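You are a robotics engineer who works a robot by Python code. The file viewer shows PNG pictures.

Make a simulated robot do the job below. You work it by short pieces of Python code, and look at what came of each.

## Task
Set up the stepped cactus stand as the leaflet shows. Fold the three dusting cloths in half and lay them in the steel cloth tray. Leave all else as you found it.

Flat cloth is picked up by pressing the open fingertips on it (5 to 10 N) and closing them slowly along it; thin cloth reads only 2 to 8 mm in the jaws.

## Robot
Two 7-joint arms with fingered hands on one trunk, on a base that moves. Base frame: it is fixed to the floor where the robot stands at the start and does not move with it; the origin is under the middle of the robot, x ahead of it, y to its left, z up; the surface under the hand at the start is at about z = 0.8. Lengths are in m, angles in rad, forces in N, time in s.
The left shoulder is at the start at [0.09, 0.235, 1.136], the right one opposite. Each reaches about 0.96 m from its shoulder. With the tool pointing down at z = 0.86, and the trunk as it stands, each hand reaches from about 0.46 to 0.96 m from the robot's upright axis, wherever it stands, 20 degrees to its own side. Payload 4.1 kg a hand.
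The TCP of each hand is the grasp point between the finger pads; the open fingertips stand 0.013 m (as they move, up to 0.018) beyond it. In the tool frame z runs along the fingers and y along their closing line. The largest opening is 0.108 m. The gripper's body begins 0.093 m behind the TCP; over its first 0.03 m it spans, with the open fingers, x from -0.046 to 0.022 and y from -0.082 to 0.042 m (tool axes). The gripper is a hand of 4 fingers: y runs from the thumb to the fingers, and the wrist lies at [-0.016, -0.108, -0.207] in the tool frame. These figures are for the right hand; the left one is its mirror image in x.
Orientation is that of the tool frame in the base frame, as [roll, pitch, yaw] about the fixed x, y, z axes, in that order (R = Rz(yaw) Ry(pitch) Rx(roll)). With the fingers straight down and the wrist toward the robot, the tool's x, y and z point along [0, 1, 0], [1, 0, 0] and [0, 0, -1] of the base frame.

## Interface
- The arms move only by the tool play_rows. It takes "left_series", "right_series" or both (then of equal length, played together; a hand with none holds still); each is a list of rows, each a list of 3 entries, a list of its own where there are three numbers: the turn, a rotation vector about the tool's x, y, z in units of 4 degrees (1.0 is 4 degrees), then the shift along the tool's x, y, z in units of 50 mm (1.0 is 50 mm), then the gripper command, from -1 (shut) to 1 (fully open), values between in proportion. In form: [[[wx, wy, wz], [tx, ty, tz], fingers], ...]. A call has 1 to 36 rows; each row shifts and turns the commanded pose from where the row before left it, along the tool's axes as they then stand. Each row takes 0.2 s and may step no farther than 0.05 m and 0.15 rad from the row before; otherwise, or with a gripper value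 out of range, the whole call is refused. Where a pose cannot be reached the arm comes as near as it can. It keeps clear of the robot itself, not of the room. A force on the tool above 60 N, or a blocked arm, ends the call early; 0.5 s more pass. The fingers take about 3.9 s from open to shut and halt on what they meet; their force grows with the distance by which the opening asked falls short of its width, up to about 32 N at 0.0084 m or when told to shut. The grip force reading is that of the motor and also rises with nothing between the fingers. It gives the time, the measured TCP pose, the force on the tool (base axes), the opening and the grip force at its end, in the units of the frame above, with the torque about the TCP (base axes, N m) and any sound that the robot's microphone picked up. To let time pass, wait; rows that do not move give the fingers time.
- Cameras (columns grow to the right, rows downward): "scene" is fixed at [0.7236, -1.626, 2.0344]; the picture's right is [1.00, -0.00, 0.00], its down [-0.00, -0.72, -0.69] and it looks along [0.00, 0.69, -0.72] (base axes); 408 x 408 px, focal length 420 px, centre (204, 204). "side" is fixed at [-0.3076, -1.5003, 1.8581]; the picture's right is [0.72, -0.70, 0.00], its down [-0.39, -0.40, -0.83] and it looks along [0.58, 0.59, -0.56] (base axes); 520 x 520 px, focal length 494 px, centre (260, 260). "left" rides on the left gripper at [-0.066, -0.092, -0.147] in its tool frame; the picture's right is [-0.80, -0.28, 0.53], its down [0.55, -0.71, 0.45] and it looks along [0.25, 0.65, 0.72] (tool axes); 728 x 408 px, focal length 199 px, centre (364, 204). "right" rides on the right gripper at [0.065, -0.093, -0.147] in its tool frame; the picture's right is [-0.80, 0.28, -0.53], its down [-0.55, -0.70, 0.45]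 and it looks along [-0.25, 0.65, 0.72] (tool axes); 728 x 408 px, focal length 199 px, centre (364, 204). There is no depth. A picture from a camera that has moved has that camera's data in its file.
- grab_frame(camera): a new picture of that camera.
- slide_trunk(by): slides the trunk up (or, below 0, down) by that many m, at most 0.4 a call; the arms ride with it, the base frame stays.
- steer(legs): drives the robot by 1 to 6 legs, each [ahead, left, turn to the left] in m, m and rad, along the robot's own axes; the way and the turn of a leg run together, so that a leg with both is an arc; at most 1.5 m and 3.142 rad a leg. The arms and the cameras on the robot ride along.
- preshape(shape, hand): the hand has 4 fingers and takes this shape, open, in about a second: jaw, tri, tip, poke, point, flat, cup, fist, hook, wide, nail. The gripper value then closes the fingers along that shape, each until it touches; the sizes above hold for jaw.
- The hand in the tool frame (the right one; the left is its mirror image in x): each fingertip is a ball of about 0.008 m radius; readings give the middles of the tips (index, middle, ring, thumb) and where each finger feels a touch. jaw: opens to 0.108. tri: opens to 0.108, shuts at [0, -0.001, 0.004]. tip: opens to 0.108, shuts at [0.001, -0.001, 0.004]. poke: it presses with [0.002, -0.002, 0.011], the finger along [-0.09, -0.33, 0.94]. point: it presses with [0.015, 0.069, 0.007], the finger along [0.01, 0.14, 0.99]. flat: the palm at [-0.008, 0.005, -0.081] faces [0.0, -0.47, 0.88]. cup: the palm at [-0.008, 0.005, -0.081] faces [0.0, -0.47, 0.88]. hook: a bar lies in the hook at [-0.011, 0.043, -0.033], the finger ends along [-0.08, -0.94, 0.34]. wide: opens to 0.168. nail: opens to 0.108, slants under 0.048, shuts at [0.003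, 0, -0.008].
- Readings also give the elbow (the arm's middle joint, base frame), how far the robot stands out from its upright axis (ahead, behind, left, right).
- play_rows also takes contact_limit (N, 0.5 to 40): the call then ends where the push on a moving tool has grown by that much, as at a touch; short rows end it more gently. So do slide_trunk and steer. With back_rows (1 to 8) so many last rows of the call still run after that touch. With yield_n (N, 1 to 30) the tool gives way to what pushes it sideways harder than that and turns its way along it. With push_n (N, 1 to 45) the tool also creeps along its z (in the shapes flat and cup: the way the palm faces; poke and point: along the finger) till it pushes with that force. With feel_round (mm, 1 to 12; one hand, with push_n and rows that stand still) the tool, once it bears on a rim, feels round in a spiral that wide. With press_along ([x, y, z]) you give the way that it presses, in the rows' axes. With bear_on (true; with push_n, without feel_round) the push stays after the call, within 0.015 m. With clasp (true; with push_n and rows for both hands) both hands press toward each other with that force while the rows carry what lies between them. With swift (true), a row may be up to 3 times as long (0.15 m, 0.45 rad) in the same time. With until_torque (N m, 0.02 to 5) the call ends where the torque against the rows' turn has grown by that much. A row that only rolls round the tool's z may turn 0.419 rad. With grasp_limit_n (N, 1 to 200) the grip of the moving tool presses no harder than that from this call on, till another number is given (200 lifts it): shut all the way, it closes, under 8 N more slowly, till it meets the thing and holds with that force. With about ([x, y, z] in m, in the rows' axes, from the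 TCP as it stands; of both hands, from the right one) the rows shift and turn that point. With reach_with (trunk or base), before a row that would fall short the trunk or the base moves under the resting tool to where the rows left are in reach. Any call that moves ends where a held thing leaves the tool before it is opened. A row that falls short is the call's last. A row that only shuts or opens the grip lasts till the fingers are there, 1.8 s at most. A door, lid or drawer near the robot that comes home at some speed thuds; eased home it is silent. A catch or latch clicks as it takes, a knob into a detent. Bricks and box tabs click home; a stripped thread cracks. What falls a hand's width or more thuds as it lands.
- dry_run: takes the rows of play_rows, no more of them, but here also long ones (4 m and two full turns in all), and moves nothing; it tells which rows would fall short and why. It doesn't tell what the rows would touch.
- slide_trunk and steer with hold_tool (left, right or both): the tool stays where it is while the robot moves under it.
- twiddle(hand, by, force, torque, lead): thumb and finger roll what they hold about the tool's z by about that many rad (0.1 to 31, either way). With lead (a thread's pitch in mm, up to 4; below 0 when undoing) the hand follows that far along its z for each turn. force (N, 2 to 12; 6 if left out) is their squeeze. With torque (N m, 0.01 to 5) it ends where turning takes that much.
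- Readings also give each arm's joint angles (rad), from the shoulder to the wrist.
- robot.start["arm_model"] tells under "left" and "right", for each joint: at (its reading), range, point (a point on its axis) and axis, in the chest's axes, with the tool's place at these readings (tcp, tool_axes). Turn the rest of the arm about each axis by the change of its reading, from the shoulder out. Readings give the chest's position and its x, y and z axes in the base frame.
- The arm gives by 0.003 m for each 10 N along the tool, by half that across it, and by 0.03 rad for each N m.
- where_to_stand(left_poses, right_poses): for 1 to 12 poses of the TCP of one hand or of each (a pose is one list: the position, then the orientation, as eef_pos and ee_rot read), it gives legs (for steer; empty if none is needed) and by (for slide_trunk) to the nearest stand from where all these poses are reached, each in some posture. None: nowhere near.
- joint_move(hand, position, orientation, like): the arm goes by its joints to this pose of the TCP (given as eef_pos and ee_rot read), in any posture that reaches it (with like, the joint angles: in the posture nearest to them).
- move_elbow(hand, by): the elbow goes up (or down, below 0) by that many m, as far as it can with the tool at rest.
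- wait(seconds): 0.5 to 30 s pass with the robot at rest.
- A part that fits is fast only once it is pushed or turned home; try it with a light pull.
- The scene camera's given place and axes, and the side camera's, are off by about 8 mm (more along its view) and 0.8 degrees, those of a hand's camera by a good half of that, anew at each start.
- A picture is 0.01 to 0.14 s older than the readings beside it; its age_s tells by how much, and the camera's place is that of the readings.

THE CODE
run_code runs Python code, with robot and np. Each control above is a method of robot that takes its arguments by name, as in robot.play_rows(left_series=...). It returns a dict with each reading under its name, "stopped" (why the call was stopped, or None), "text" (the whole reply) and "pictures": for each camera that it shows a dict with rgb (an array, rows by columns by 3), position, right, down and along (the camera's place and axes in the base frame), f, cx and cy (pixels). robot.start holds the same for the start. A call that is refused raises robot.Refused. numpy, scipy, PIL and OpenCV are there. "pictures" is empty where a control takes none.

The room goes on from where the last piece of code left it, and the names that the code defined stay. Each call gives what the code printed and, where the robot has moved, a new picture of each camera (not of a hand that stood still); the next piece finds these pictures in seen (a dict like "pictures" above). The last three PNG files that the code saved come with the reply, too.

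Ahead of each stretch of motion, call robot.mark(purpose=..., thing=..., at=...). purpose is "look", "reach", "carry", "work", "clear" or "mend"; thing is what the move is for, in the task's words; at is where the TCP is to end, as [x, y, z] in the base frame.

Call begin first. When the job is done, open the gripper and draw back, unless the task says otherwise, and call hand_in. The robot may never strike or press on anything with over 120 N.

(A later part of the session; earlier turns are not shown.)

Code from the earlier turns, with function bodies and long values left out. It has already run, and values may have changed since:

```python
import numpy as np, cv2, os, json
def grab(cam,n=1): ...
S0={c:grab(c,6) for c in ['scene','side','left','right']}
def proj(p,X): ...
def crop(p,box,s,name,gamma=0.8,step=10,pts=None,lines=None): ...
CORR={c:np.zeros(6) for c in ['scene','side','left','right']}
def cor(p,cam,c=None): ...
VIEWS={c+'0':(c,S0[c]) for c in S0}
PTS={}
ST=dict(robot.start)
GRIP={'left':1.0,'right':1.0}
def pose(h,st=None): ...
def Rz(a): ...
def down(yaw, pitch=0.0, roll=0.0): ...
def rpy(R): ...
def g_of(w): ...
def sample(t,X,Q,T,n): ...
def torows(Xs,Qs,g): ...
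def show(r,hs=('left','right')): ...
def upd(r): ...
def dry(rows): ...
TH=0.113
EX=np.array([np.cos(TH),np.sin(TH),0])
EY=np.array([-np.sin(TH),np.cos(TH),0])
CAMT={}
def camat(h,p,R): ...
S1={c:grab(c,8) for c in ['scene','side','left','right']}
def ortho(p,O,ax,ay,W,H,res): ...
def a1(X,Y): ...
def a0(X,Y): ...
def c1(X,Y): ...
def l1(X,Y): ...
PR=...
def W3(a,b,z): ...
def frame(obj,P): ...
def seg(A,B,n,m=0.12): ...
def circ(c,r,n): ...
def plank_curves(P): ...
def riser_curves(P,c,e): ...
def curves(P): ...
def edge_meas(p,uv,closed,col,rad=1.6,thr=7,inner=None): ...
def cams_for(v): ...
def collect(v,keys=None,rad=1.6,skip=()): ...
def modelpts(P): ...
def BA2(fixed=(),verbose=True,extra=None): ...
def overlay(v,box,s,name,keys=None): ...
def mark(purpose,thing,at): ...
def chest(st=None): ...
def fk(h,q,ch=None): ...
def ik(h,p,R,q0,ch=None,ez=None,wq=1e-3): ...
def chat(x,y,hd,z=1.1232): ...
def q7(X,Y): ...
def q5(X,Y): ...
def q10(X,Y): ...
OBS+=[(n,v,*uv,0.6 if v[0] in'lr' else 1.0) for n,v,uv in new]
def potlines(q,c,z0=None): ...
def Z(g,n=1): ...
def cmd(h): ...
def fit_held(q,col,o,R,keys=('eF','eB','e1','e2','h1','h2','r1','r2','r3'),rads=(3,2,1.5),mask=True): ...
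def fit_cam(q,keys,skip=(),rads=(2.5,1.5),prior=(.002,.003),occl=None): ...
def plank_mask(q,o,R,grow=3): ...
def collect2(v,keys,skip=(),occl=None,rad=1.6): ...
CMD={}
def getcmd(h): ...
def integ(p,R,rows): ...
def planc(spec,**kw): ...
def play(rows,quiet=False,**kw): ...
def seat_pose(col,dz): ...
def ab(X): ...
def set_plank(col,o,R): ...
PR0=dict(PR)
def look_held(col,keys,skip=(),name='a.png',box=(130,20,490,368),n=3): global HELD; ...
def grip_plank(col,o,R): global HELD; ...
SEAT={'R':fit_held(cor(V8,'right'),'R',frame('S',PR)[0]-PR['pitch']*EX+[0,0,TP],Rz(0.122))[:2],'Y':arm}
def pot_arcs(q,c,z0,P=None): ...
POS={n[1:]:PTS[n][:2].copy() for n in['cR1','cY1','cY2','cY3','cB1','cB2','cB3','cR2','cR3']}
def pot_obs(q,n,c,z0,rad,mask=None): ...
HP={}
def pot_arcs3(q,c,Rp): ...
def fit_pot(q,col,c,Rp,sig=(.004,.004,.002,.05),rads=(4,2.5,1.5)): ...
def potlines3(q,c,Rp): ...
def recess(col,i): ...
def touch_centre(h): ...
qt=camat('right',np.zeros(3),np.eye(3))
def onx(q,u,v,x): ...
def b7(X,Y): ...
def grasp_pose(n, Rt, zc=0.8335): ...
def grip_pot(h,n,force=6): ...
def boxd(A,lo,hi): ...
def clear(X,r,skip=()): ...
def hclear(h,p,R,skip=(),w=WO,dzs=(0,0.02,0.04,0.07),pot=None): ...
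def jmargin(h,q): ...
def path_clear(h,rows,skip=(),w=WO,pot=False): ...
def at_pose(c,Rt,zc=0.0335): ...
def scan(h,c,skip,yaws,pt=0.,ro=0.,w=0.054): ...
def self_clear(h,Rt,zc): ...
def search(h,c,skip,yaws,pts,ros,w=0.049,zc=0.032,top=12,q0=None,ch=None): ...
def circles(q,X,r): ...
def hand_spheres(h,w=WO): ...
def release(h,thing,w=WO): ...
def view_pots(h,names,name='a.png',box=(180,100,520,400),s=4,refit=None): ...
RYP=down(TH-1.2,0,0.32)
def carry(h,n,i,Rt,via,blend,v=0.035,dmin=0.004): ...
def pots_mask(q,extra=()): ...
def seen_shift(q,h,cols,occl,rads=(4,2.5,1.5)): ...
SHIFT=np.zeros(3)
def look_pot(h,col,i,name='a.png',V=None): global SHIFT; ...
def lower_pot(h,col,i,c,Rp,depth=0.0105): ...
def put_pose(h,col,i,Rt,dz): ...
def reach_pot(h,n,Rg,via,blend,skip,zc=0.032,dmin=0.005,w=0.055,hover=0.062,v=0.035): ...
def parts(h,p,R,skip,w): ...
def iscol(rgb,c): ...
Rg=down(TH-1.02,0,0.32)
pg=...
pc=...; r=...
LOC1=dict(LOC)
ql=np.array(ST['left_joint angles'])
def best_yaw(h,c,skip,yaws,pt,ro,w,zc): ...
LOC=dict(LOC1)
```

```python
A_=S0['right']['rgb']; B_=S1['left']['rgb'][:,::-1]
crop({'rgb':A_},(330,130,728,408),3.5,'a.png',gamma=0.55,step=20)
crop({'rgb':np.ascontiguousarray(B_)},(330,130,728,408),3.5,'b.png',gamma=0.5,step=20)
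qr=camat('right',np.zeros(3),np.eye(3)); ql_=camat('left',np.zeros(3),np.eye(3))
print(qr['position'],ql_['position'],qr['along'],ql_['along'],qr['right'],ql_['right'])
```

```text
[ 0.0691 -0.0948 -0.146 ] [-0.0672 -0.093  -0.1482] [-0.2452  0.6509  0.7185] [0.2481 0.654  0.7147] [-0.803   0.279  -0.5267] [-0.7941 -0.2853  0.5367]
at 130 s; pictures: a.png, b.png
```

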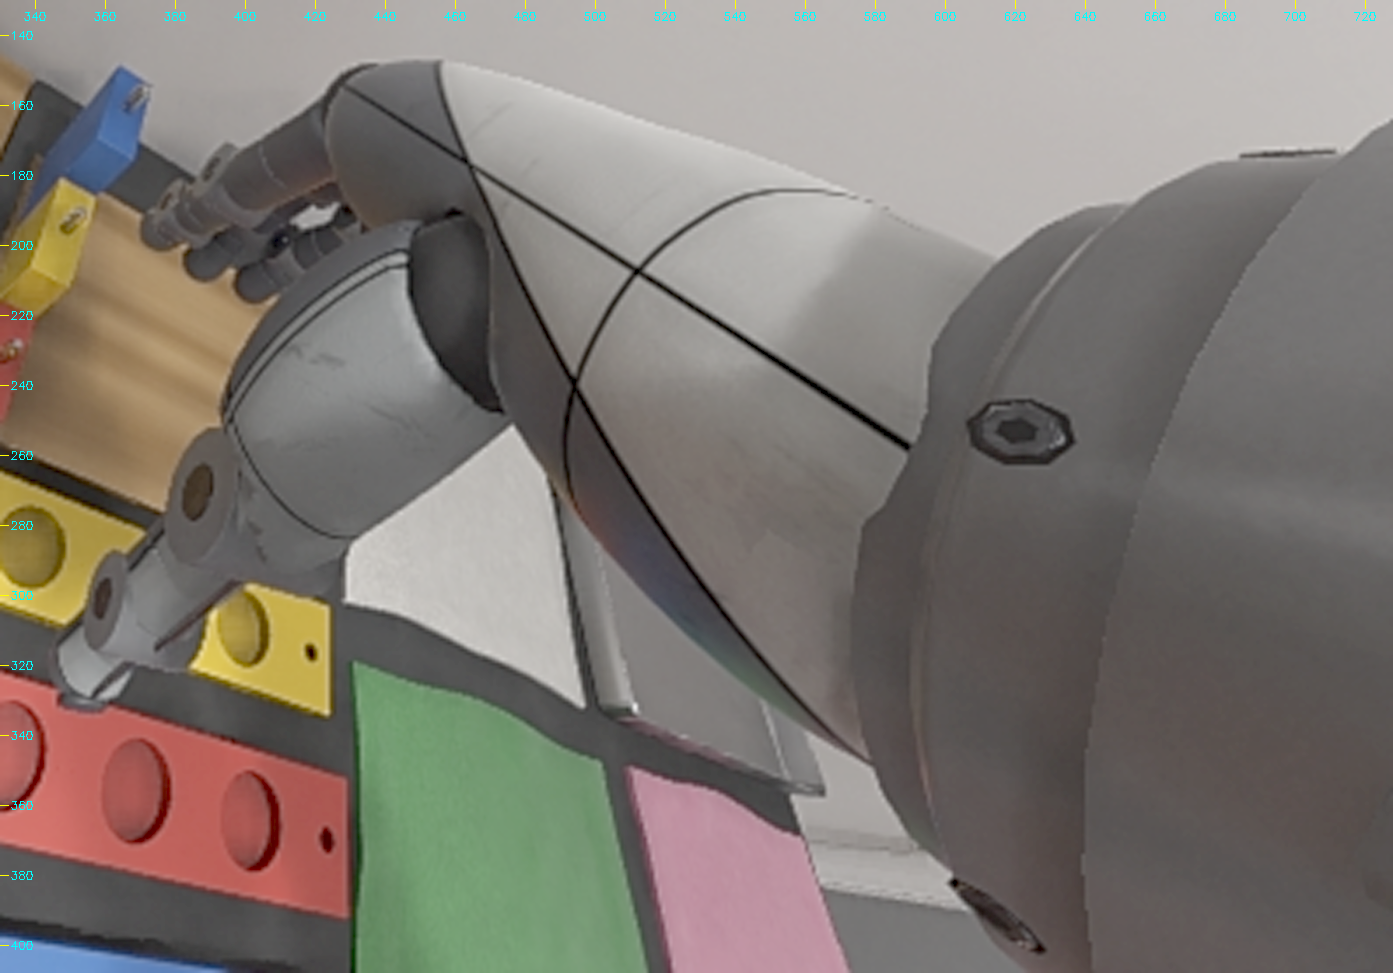

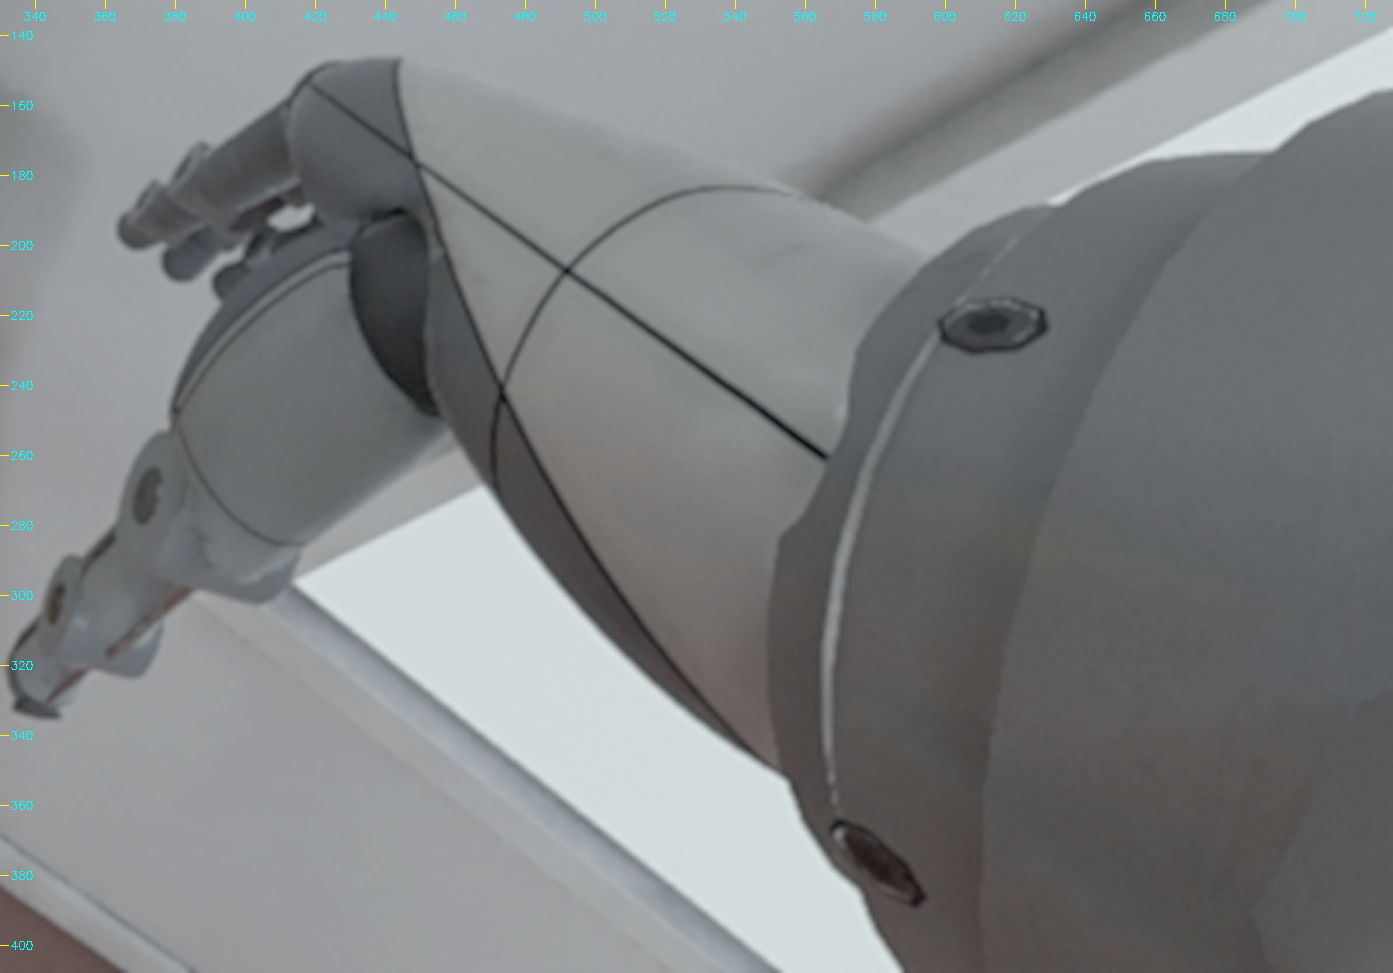

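```python
def rawcam(h,mirror=False):
    a=CAMT[h]; m=np.array([-1,1,1]) if mirror else np.ones(3)
    return {'position':a[0]*m,'right':a[1]*m,'down':a[2]*m,'along':a[3]*m,'f':198.8,'cx':364.,'cy':204.}
VIEWS['rightH']=('right',rawcam('right')); VIEWS['leftH']=('left',rawcam('left',True))
HF={'hk1':((470,163),(415,161),0.022),'hk2':((638,271),(567,270),0.02),'hk3':((576,383),(502,392),0.016),'hk4':((198,491),(147,496),0.005),'hk5':((103,598),(56,605),0.003),'hk6':((343,86),(310,83),0.018),'hk7':((160,230),(136,230),0.0092)}
for n,(a_,b_,x) in HF.items():
    ur=(330+a_[0]/3.5,130+a_[1]/3.5); ul=(728-(330+b_[0]/3.5),130+b_[1]/3.5)
    sg=0.5 if n in('hk1','hk2','hk3','hk6') else 1.0
    OBS+=[(n,'rightH',*ur,sg),(n,'leftH',*ul,sg)]; PTS[n]=onx(qt,*ur,x)
def hextra(P,D): return np.r_[[(D[n][0]-x)/0.003 for n,(a_,b_,x) in HF.items()],(D['hk7']-[0.0092,0.0611,0.0038])/0.001]
PRnow=dict(PR); PR.update(PR0); CORR_old={k:v.copy() for k,v in CORR.items()}; PTS_old=dict(PTS)
BA2(extra=hextra)
PRnew=dict(PR); CORR_new={k:v.copy() for k,v in CORR.items()}
PR.update(PRnow)
for n in HF: print(n,PTS[n])
```

```text
cost 163.91062816799686 1803
scene [-2.2  5.7 -3.1] [ 0.03 -1.26 -0.83] sd [5.6 5.  5. ] [0.17 0.19 0.18]
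side [3.  3.1 2.1] [-0.52 -0.14  0.42] sd [5.  5.1 5.1] [0.17 0.16 0.15]
left [-2.8 -0.3  1.5] [0.44 0.15 0.35] sd [1.3 1.2 2.1] [0.19 0.23 0.14]
right [-5.6 -0.5 -0.5] [ 0.11 -0.04  0.51] sd [1.2 1.1 2. ] [0.08 0.07 0.09]
{'sa': '0.6791±0.0016', 'sb': '-0.5129±0.0011', 'syaw': '-0.0034±0.0022', 'z0': '0.8273±0.0017', 'dz': '0.0398±0.0001', 'pitch': '0.0664±0.0002', 'hs': '0.1182±0.0003', 'rw': '0.0239±0.0001', 'Ra': '0.4497±0.0016', 'Rb': '-0.5247±0.0012', 'Ryaw': '-0.0005±0.0021', 'Ya': '0.5326±0.0016', 'Yb': '-0.5117±0.0011', 'Yyaw': '-0.0014±0.0023', 'Ba': '0.3673±0.0016', 'Bb': '-0.5320±0.0013', 'Byaw': '0.0099±0.0021', 'L': '0.2644±0.0006', 'W': '0.0559±0.0001', 'zt': '0.8157±0.0017', 'rs': '0.0681±0.0002', 'rr': '0.0196±0.0001', 'hr': '0.0052±0.0000'}
{'right0': (318, 0.2), 'right1': (419, 0.19), 'right2': (378, 0.19), 'right3': (202, 0.23), 'right4': (48, 0.29)}
  res tbFR scene0 [-1.5 -0.1]
  res tblc left0 [ 0.3 -1.4]
left0 [-0.1 -0.1 -0.2  0.1  0.   0.1]
right0 [-0.1 -0.3 -0.   0.2  0.2 -0.4]
left1 [ 0.2  0.1  0.1 -0.   0.1  0. ]
right1 [ 0.1  0.  -0.1  0.1  0.1  0.2]
right2 [-0.   0.1  0.  -0.1 -0.3  0.1]
right3 [-0.1 -0.1  0.1  0.  -0.1  0.2]
right4 [ 0.   0.2  0.1 -0.2  0.   0. ]
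rightH [ 0.   0.  -0.1 -0.   0.1  0. ]
leftH [-0.1  0.   0.1 -0.  -0.   0. ]
hk1 [ 0.0218 -0.0202 -0.113 ]
hk2 [ 0.0197 -0.0448 -0.1262]
hk3 [ 0.0167 -0.0515 -0.1178]
hk4 [ 0.0057 -0.0392 -0.0441]
hk5 [ 0.0027 -0.0539 -0.0148]
hk6 [ 0.0178  0.0355 -0.0838]
hk7 [0.0095 0.0611 0.0039]
at 130 s; pictures: none, as the robot has not moved
```

```python
CORR['right']=CORR_old['right']
q=cams_for('left1')
for n in('R2','R3'):
    c,Rp,k,e,M=fit_pot(q,'R',LOC[n],np.eye(3),sig=(.006,.006,.0003,.005),rads=(4,2.5,1.5)); print(n,ab(LOC[n]),ab(c),k,e); LOC[n]=c*[1,1,0]+[0,0,0.8]; POS[n]=c[:2]
print(ab(PTS['cR2']),ab(PTS['lfBL']),ab(PTS['lfTL']))
CMD.pop('left',None)
release('right','yellow cactus',0.052)
RL=down(TH+0.12,0.12,0); pgL=at_pose(LOC['R3'],RL,0.033)
mark('reach','red cacti',pgL)
r=upd(robot.preshape(shape='tri',hand='left')); GRIP['left']=1.0; print(r['left_fingertips'])
pc,Rc=getcmd('right'); pl,Rl=getcmd('left')
LOC['R1']=LOC['R1']-0.001*EX
RR=down(TH-1.1,0,0.32); pgR=at_pose(LOC['R1'],RR,0.033)
rows=planc({'right':[(pc+[0,0,0.07]-0.008*EX,None),(pc+[0,0,0.075]+0.12*EY-0.05*EX,None,g_of(0.056)),(pgR+[0,0,0.115]-0.03*EY,RR),(pgR+[0,0,0.062],RR)],
            'left':[(W3(0.67,0.375,1.02),down(TH+0.05,0.2),g_of(0.057)),(pgL+[0,0,0.13]-0.02*EX+0.005*EY,RL),(pgL+[0,0,0.062],RL)]},v=0.035,blend=[0.012,0.04,0.04],acc=0.3)
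d1=path_clear('right',rows,skip=('Y1',),w=0.053); d2=path_clear('left',rows,w=0.07)
print(parts('left',pgL,RL,('R3',),0.057),parts('right',pgR,RR,('R1',),0.056))
if 'every row' in dry(rows)['text'] and min(d1,d2)>0.005:
    play(rows)
    V34,cR=view_pots('right',['R1'],refit='R1',name='a.png')
    V35,cL=view_pots('left',['R2','R3'],refit='R3',name='b.png',box=(210,100,550,400))
```

```text
R2 [0.6612 0.3577 0.8   ] [0.663  0.3605 0.8   ] 15 0.16858424214940768
R3 [0.7882 0.3642 0.8   ] [0.793  0.3676 0.8   ] 11 0.2161184748345845
[0.6631 0.3604 0.8719] [0.6512 0.3209 0.8033] [0.7991 0.3173 1.0663]
[[-0.01, 0.061, 0.0042], [0.0107, 0.0625, 0.0038], [0.0264, -0.008, -0.0537], [0.0073, -0.0602, 0.0014]]
path clearance (0.0099, 'plB', 0)
path clearance (0.0082, 'wall', 17)
{'thumb': (20, 'top'), 'index': (11, 'wall'), 'mid': (8, 'wall'), 'ring': (43, 'wall'), 'palm': (20, 'leaf'), 'cam': (29, 'leaf')} {'thumb': (24, 'top'), 'index': (27, 'top'), 'mid': (21, 'top'), 'ring': (55, 'top'), 'palm': (109, 'top'), 'cam': (131, 'leaf')}
18 rows: every row is in reach
left fingertips at the last pose, as now bent (base frame): [[0.809, 0.459, 0.902], [0.805, 0.479, 0.902], [0.727, 0.478, 0.952], [0.687, 0.448, 0.889]]
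right fingertips at the last pose, as now bent (base frame): [[0.656, -0.098, 0.897], [0.641, -0.107, 0.891], [0.588, -0.093, 0.946], [0.609, -0.048, 0.894]]
t 137.5 stopped: None
  right [ 0.629  -0.0752  0.8981] [-3.14  -0.318  0.584] F [0.8, 0.8, 1.0] T [0.06, 0.22, -0.14] w 0.0548 gf 0.1
  left [0.7471 0.4551 0.8983] [ 3.025 -0.004  1.802] F [-0.3, 1.8, -0.4] T [-0.18, -0.04, -0.18] w 0.0572 gf 0.0
   > left joints allow a turn about the tool's z of: [1.047, -1.92]
   > right joints allow a turn about the tool's z of: [4.538, -3.84]
refit R1 [-0.0011  0.0005  0.    ] 18 0.34
refit R3 [-0.0007 -0.0009  0.    ] 11 0.13
at 138 s; pictures: scene, right, left, side, a.png, b.png
```

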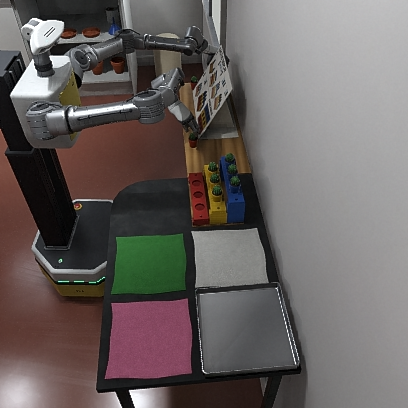

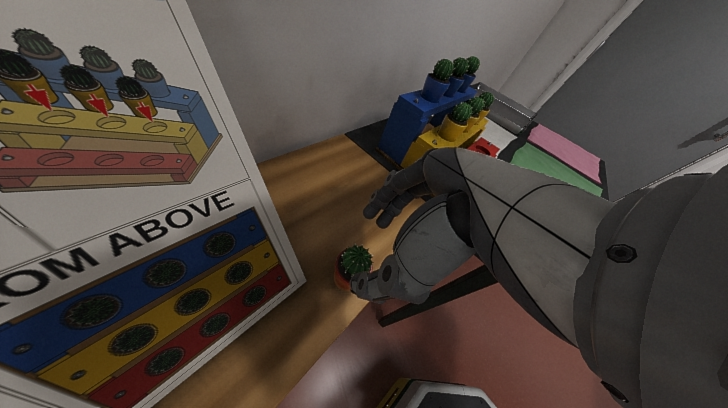

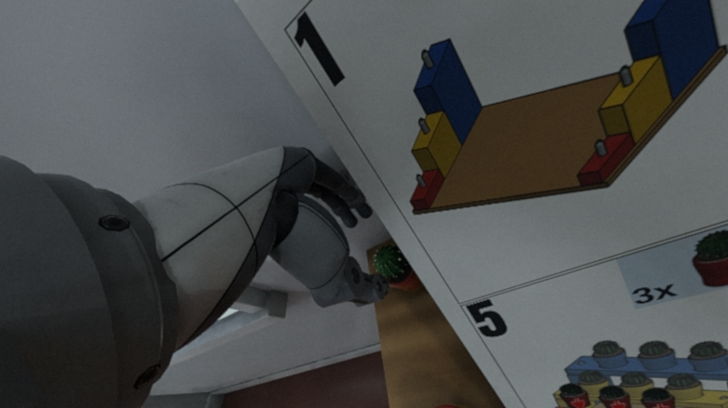

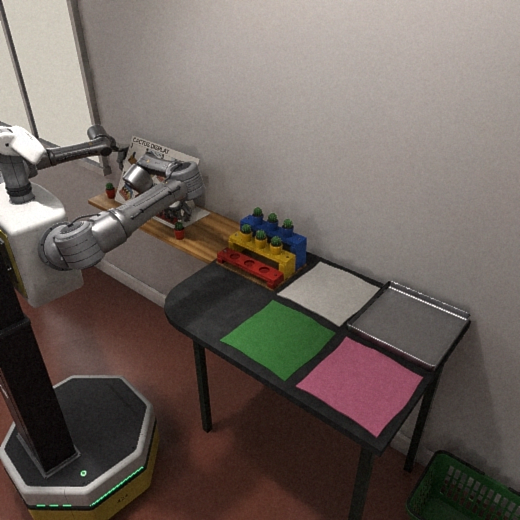

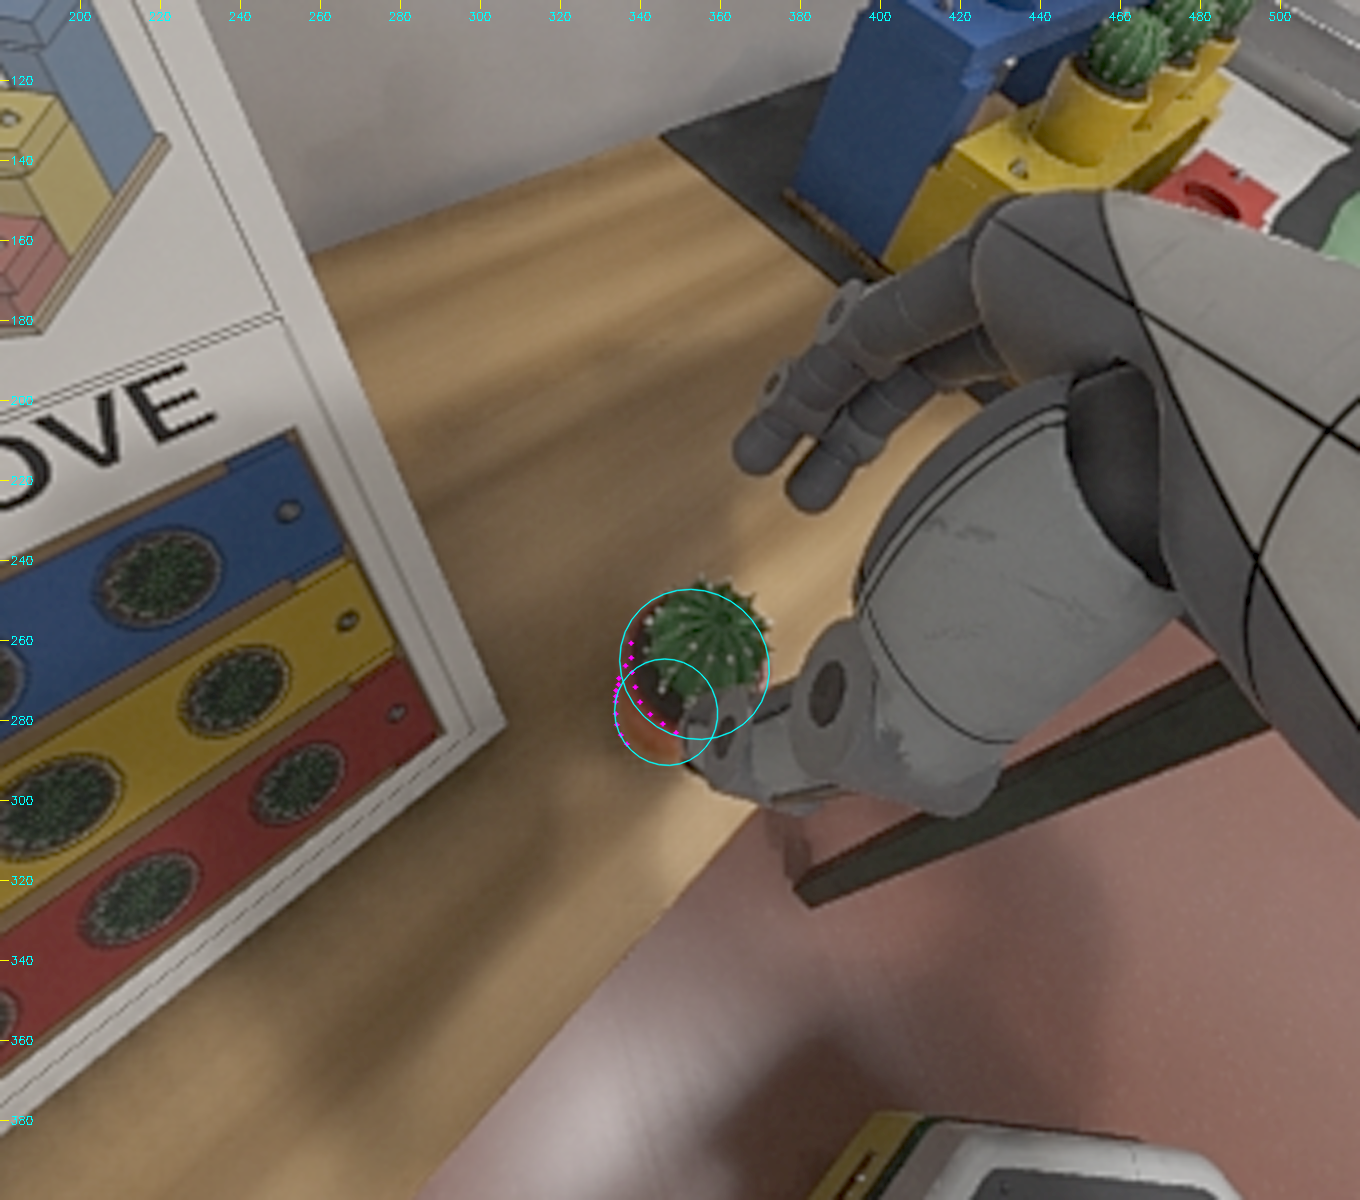

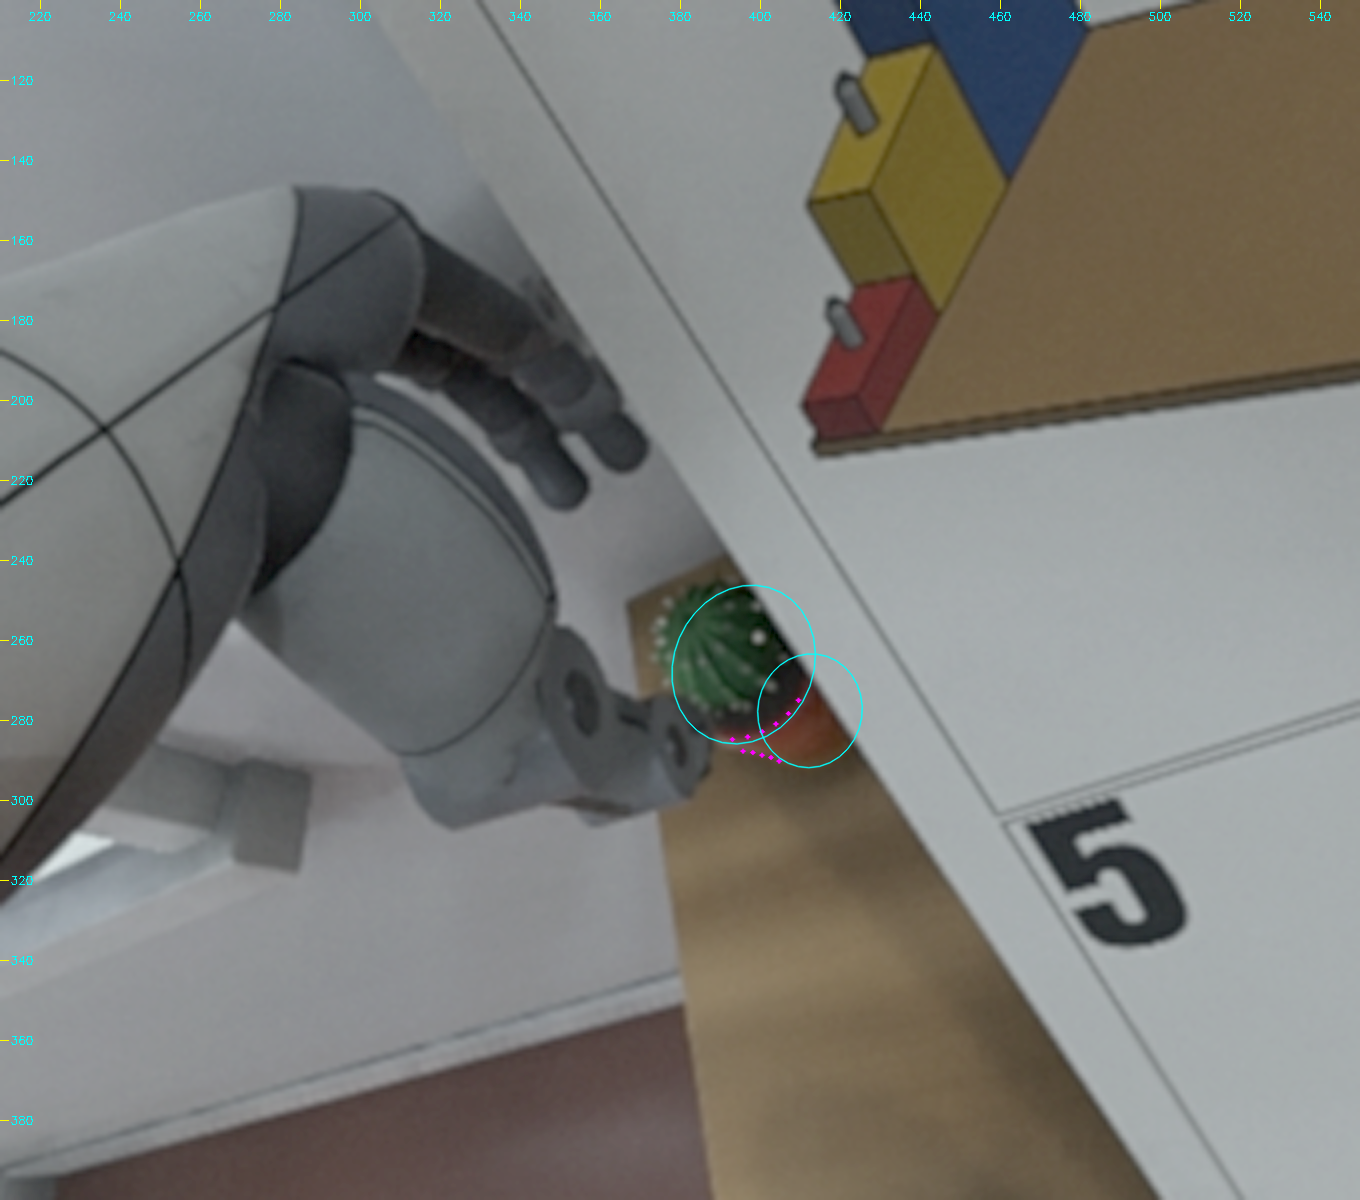

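```python
pgR2=pgR+(cR-LOC['R1'])*[.7,.7,0]; pgL2=pgL+(cL-LOC['R3'])*[.8,.8,0]
r=play(planc({'right':[(pgR2,RR)],'left':[(pgL2,RL)]},v=0.012,acc=0.5))
def after_grip(h,n,name):
    V=grab(h,3); q=cor(V,h); p,Rt=pose(h)
    c0=p+Rt@[0,-0.001,0.0037]; c0[2]=0.8
    c,Rp,k,e,M=fit_pot(q,n[0],c0,np.eye(3),sig=(.0015,.0015,.0005,.02),rads=(4,2.5,1.5))
    HP[h]=(Rt.T@(c-p),Rt.T@Rp); print('pot',ab(c),'was',ab(LOC[n]),'axis',Rp[:,2],k,round(e,2),'in tool',HP[h][0])
    crop(q,(290,160,440,320),5,name,step=20,lines=potlines3(q,c,Rp),pts=M if len(M) else None,gamma=0.6)
if '_touch' not in r['text']:
    r=play({'right_series':Z(-1,1),'left_series':Z(-1,1)},grasp_limit_n=6)
    if min(r['left_grasp_force'],r['right_grasp_force'])<3.5: r=play({'right_series':Z(-1,3),'left_series':Z(-1,3)},grasp_limit_n=6)
    after_grip('right','R1','a.png'); after_grip('left','R3','b.png'); print(r['left_fingertips'])
```

```text
t 139.4 stopped: None
  right [ 0.6287 -0.0751  0.8361] [-3.14  -0.318  0.584] F [1.0, 1.0, 0.1] T [-0.14, 0.21, -0.14] w 0.0548 gf 0.0
  left [0.7461 0.4535 0.8364] [ 3.025 -0.004  1.8  ] F [-0.8, 0.6, -0.6] T [-0.1, -0.06, -0.15] w 0.0572 gf 0.2
   > left joints allow a turn about the tool's z of: [1.047, -1.92]
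   > right joints allow a turn about the tool's z of: [4.538, -3.84]
t 141.3 stopped: None
  right [ 0.6288 -0.0749  0.8358] [-3.14  -0.318  0.584] F [0.8, 0.9, 0.2] T [-0.12, 0.19, -0.13] w 0.0365 gf 3.8
  left [0.7461 0.4535 0.8365] [ 3.025 -0.004  1.802] F [-0.7, 0.6, -0.6] T [-0.12, -0.05, -0.13] w 0.0387 gf 4.8
   > left_touch: [[-0.0077, 0.0199, 0.0038], [0.0081, 0.0199, 0.0027], -, [0.0034, -0.0209, 0.0027]]
   > right_touch: [[0.0087, 0.0201, 0.0031], [-0.0072, 0.0176, 0.0034], -, [-0.0007, -0.0211, 0.0031]]
   > left joints allow a turn about the tool's z of: [1.047, -1.92]
   > right joints allow a turn about the tool's z of: [4.538, -3.84]
pot [ 0.6181 -0.1446  0.8   ] was [ 0.6177 -0.1442  0.8   ] axis [-0.0086  0.0044  1.    ] 18 0.15 in tool [-0.0094  0.0002  0.0346]
pot [0.7919 0.3664 0.8   ] was [0.793  0.3676 0.8   ] axis [0. 0. 1.] 0 9 in tool [-0.0001 -0.0048  0.0362]
[[-0.0096, 0.0252, 0.0037], [0.0101, 0.026, 0.0039], [0.0266, -0.0084, -0.0645], [0.0023, -0.0277, 0.0034]]
at 141 s; pictures: scene, right, left, side, a.png, b.png
```

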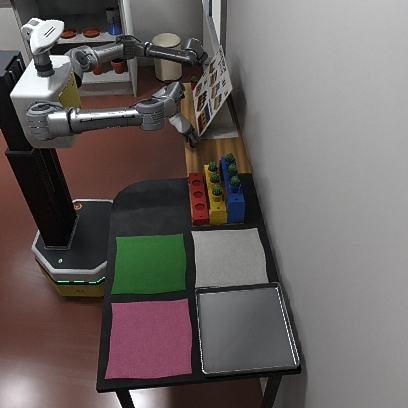

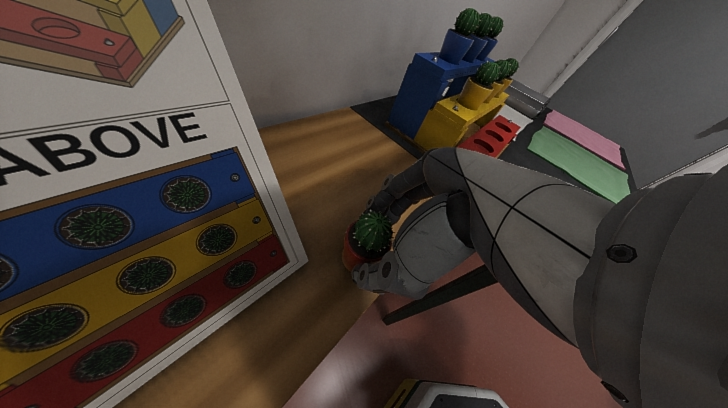

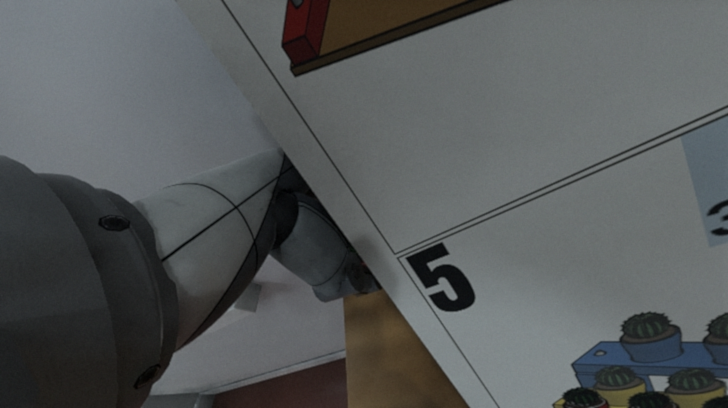

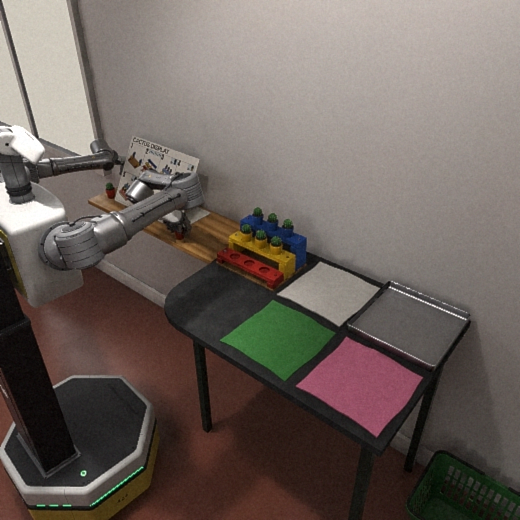

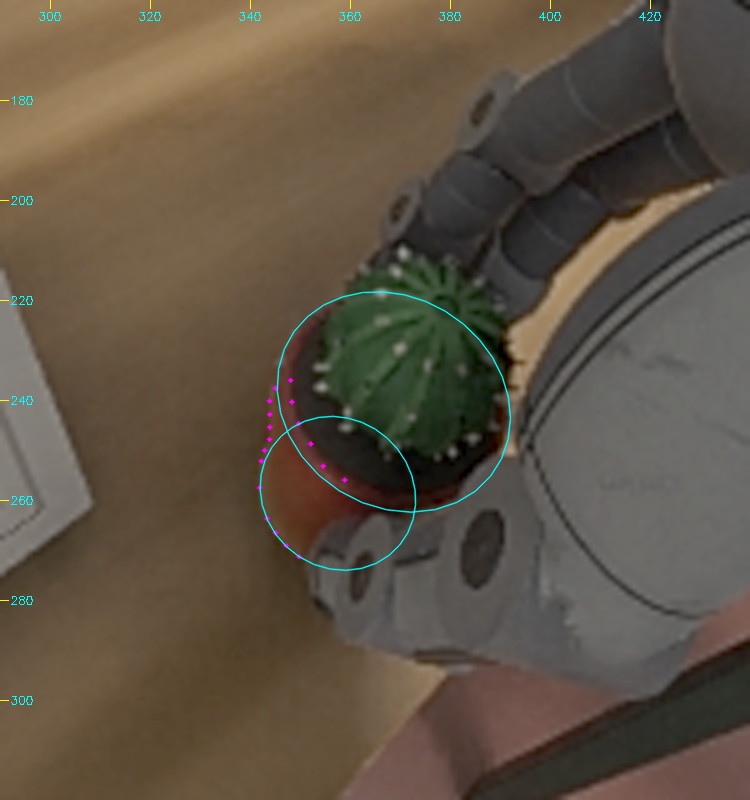

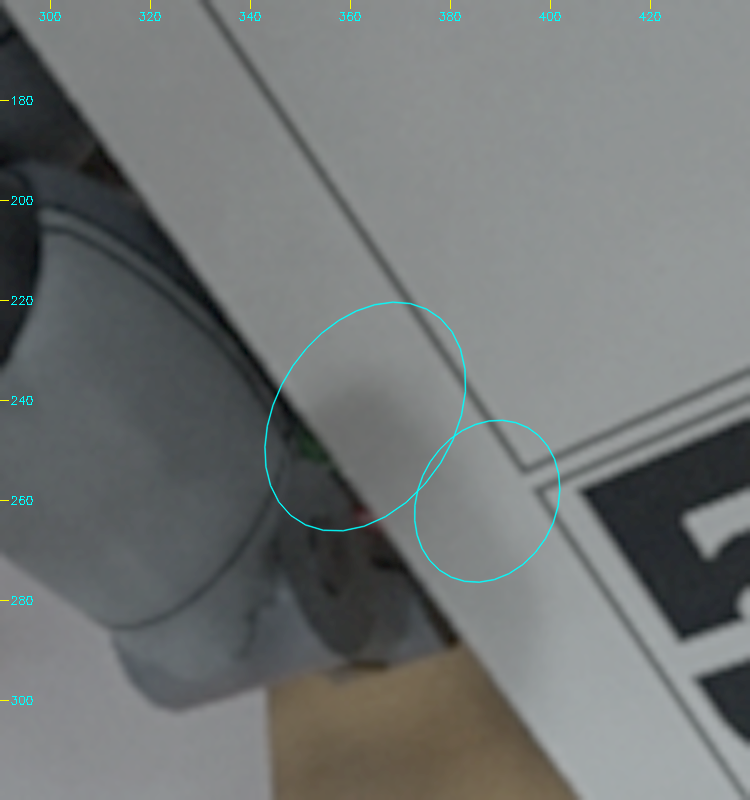

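```python
LOC.pop('R1'); LOC.pop('R3')
pc,Rc=getcmd('right'); pl,Rl=getcmd('left')
RLp=down(TH-1.55,0.12,0); p1=put_pose('left','R',0,RLp,0.006)
rows=planc({'right':[(pc+[0,0,0.07],None),(W3(0.50,-0.40,0.93),RYP),(W3(0.51,-0.74,0.92),RYP)],
 'left':[(pl+[0,0,0.13]-0.015*EX+0.005*EY,None),(W3(0.60,0.385,0.985),down(TH+0.05,0.12)),(W3(0.56,0.1,0.97),down(TH-0.55,0.12)),(W3(0.55,-0.30,0.93),down(TH-1.4,0.12)),(p1+[0,0,0.016]-0.04*EX,RLp),(p1+[0,0,0.014],RLp),(p1,RLp)]},v=0.04,blend=[0.04,0.08,0.1,0.06,0.02,0.008],acc=0.25)
d1=path_clear('right',rows,w=0.04); d2=path_clear('left',rows,w=0.04); d3=path_clear('left',rows,w=0.04,pot=True); d4=path_clear('right',rows,w=0.04,pot=True)
n=len(rows['left_series']); print(n)
r=dry(rows)
def arms_gap(rows):
    P={h:getcmd(h) for h in('left','right')}; Q={h:np.array(ST[h+'_joint angles']) for h in P}; best=9
    n=len(next(iter(rows.values())))
    for i in range(n):
        C={}
        for h in P:
            if h+'_series' in rows: P[h]=integ(*P[h],rows[h+'_series'][i:i+1])
            Q[h],e,J=ik(h,*P[h],Q[h]); K=np.vstack([J[3:6],P[h][0]+P[h][1]@[0,0,-0.1],P[h][0]])
            C[h]=np.vstack([np.linspace(a_,b_,5) for a_,b_ in zip(K[:-1],K[1:])])
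        best=min(best,np.linalg.norm(C['left'][:,None]-C['right'][None],axis=2).min())
    print('arm centre-line gap',round(best,3),{h:Q[h].round(2) for h in Q}); return best
gap=arms_gap(rows)
```

```text
path clearance (0.0236, 'top', 0)
path clearance (0.0113, 'wall', 0)
path clearance (0.0056, 'top', 0)
path clearance (0.0035, 'top', 0)
32
32 rows: every row is in reach
left fingertips at the last pose, as now bent (base frame): [[0.653, -0.4, 0.886], [0.672, -0.399, 0.886], [0.684, -0.355, 0.95], [0.657, -0.347, 0.88]]
right fingertips at the last pose, as now bent (base frame): [[0.612, -0.696, 0.919], [0.595, -0.703, 0.913], [0.546, -0.694, 0.974], [0.577, -0.654, 0.916]]
arm centre-line gap 0.288 {'left': array([ 1.32,  0.24, -1.08,  1.37,  1.38, -0.95, -0.15]), 'right': array([ 1.49,  1.73, -1.69,  1.88, -2.09,  1.01, -1.24])}
at 141 s; pictures: scene, side
```

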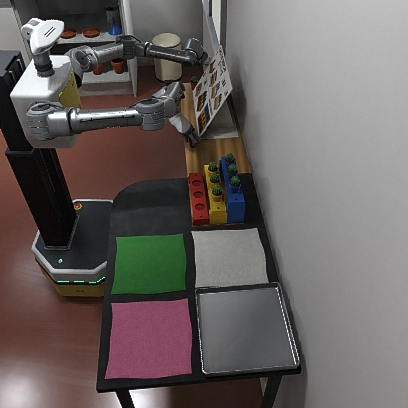

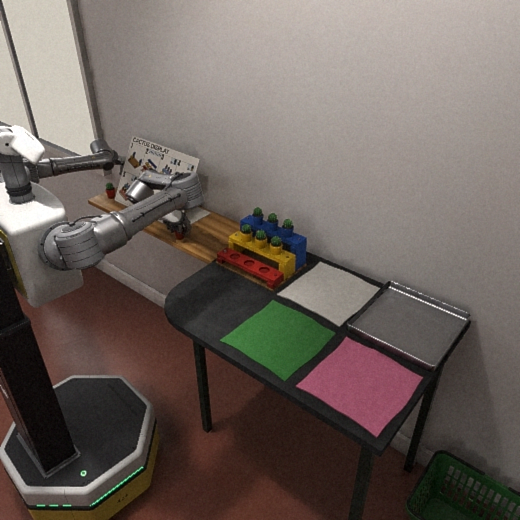

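```python
mark('carry','red cacti',put_pose('left','R',0,RLp,-0.010))
r=play(rows)
def look_pot(h,col,i,name='a.png',V=None,sig=(.001,.001,.0007,.03)):
    global SHIFT
    V=grab(h,3) if V is None else V
    q=cor(V,h); p,Rt=pose(h)
    c,Rp,k,e,M=fit_pot(q,col,p+Rt@HP[h][0],Rt@HP[h][1],sig=sig,rads=(3,2,1.5))
    print('pot in tool',Rt.T@(c-p),'axis',Rp[:,2],k,round(e,2))
    x,k2,e2,M2=seen_shift(q,h,{'Y':'YR','R':'RY','B':'BY'}[col],pots_mask(q,[c])); c0=SEAT[col][0]
    SHIFT=c0+x[:3]+Rz(x[3])@(recess(col,i)-c0)-recess(col,i)
    print('stand seen shifted (mm)',ab(SHIFT)*1000,k2,round(e2,2))
    d=c-recess(col,i)-SHIFT; print('bottom minus recess, seen (mm)',ab(d)*1000)
    pcs=plank_curves(PR); L=[]
    for cc in {'Y':'YR','R':'RY','B':'BY'}[col]:
        o,R=SEAT[cc]; L+=[proj(q,c0+x[:3]+(o+v@Rz(rpy(R)[2]).T-c0)@Rz(x[3]).T) for v in pcs.values()]
    crop(q,(250,130,480,380),5,name,step=20,lines=potlines3(q,c,Rp)+L,pts=np.vstack([M,M2]) if len(M)+len(M2) else None,gamma=0.6)
    return V,c,Rp
V36,c,Rp=look_pot('left','R',0,sig=(.0015,.0015,.0007,.03))
```

```text
t 148.9 stopped: None
  right [ 0.5901 -0.6781  0.9193] [-3.14  -0.319  0.485] F [1.3, 2.2, -1.2] T [-0.28, 0.24, -0.3] w 0.0361 gf 5.9
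  left [ 0.6596 -0.3736  0.8863] [3.018 0.002 0.132] F [-0.8, 0.2, -1.2] T [-0.11, -0.12, -0.01] w 0.0354 gf 6.2
   > left_touch: [[-0.0083, 0.0187, 0.004], [0.0071, 0.0199, 0.004], -, [0.0031, -0.022, 0.003]]
   > right_touch: [[0.0082, 0.0201, 0.0034], [-0.0066, 0.0171, 0.0039], -, [-0.0012, -0.0213, 0.0031]]
   > left joints allow a turn about the tool's z of: [0.873, -2.269]
   > right joints allow a turn about the tool's z of: [4.887, -0.698]
pot in tool [ 0.0001 -0.0044  0.0361] axis [-0.0482 -0.0062  0.9988] 23 0.22
stand seen shifted (mm) [-1.6 -0.9 -1. ] 101 0.26
bottom minus recess, seen (mm) [2.9 0.9 7. ]
at 149 s; pictures: scene, right, left, side, a.png
```

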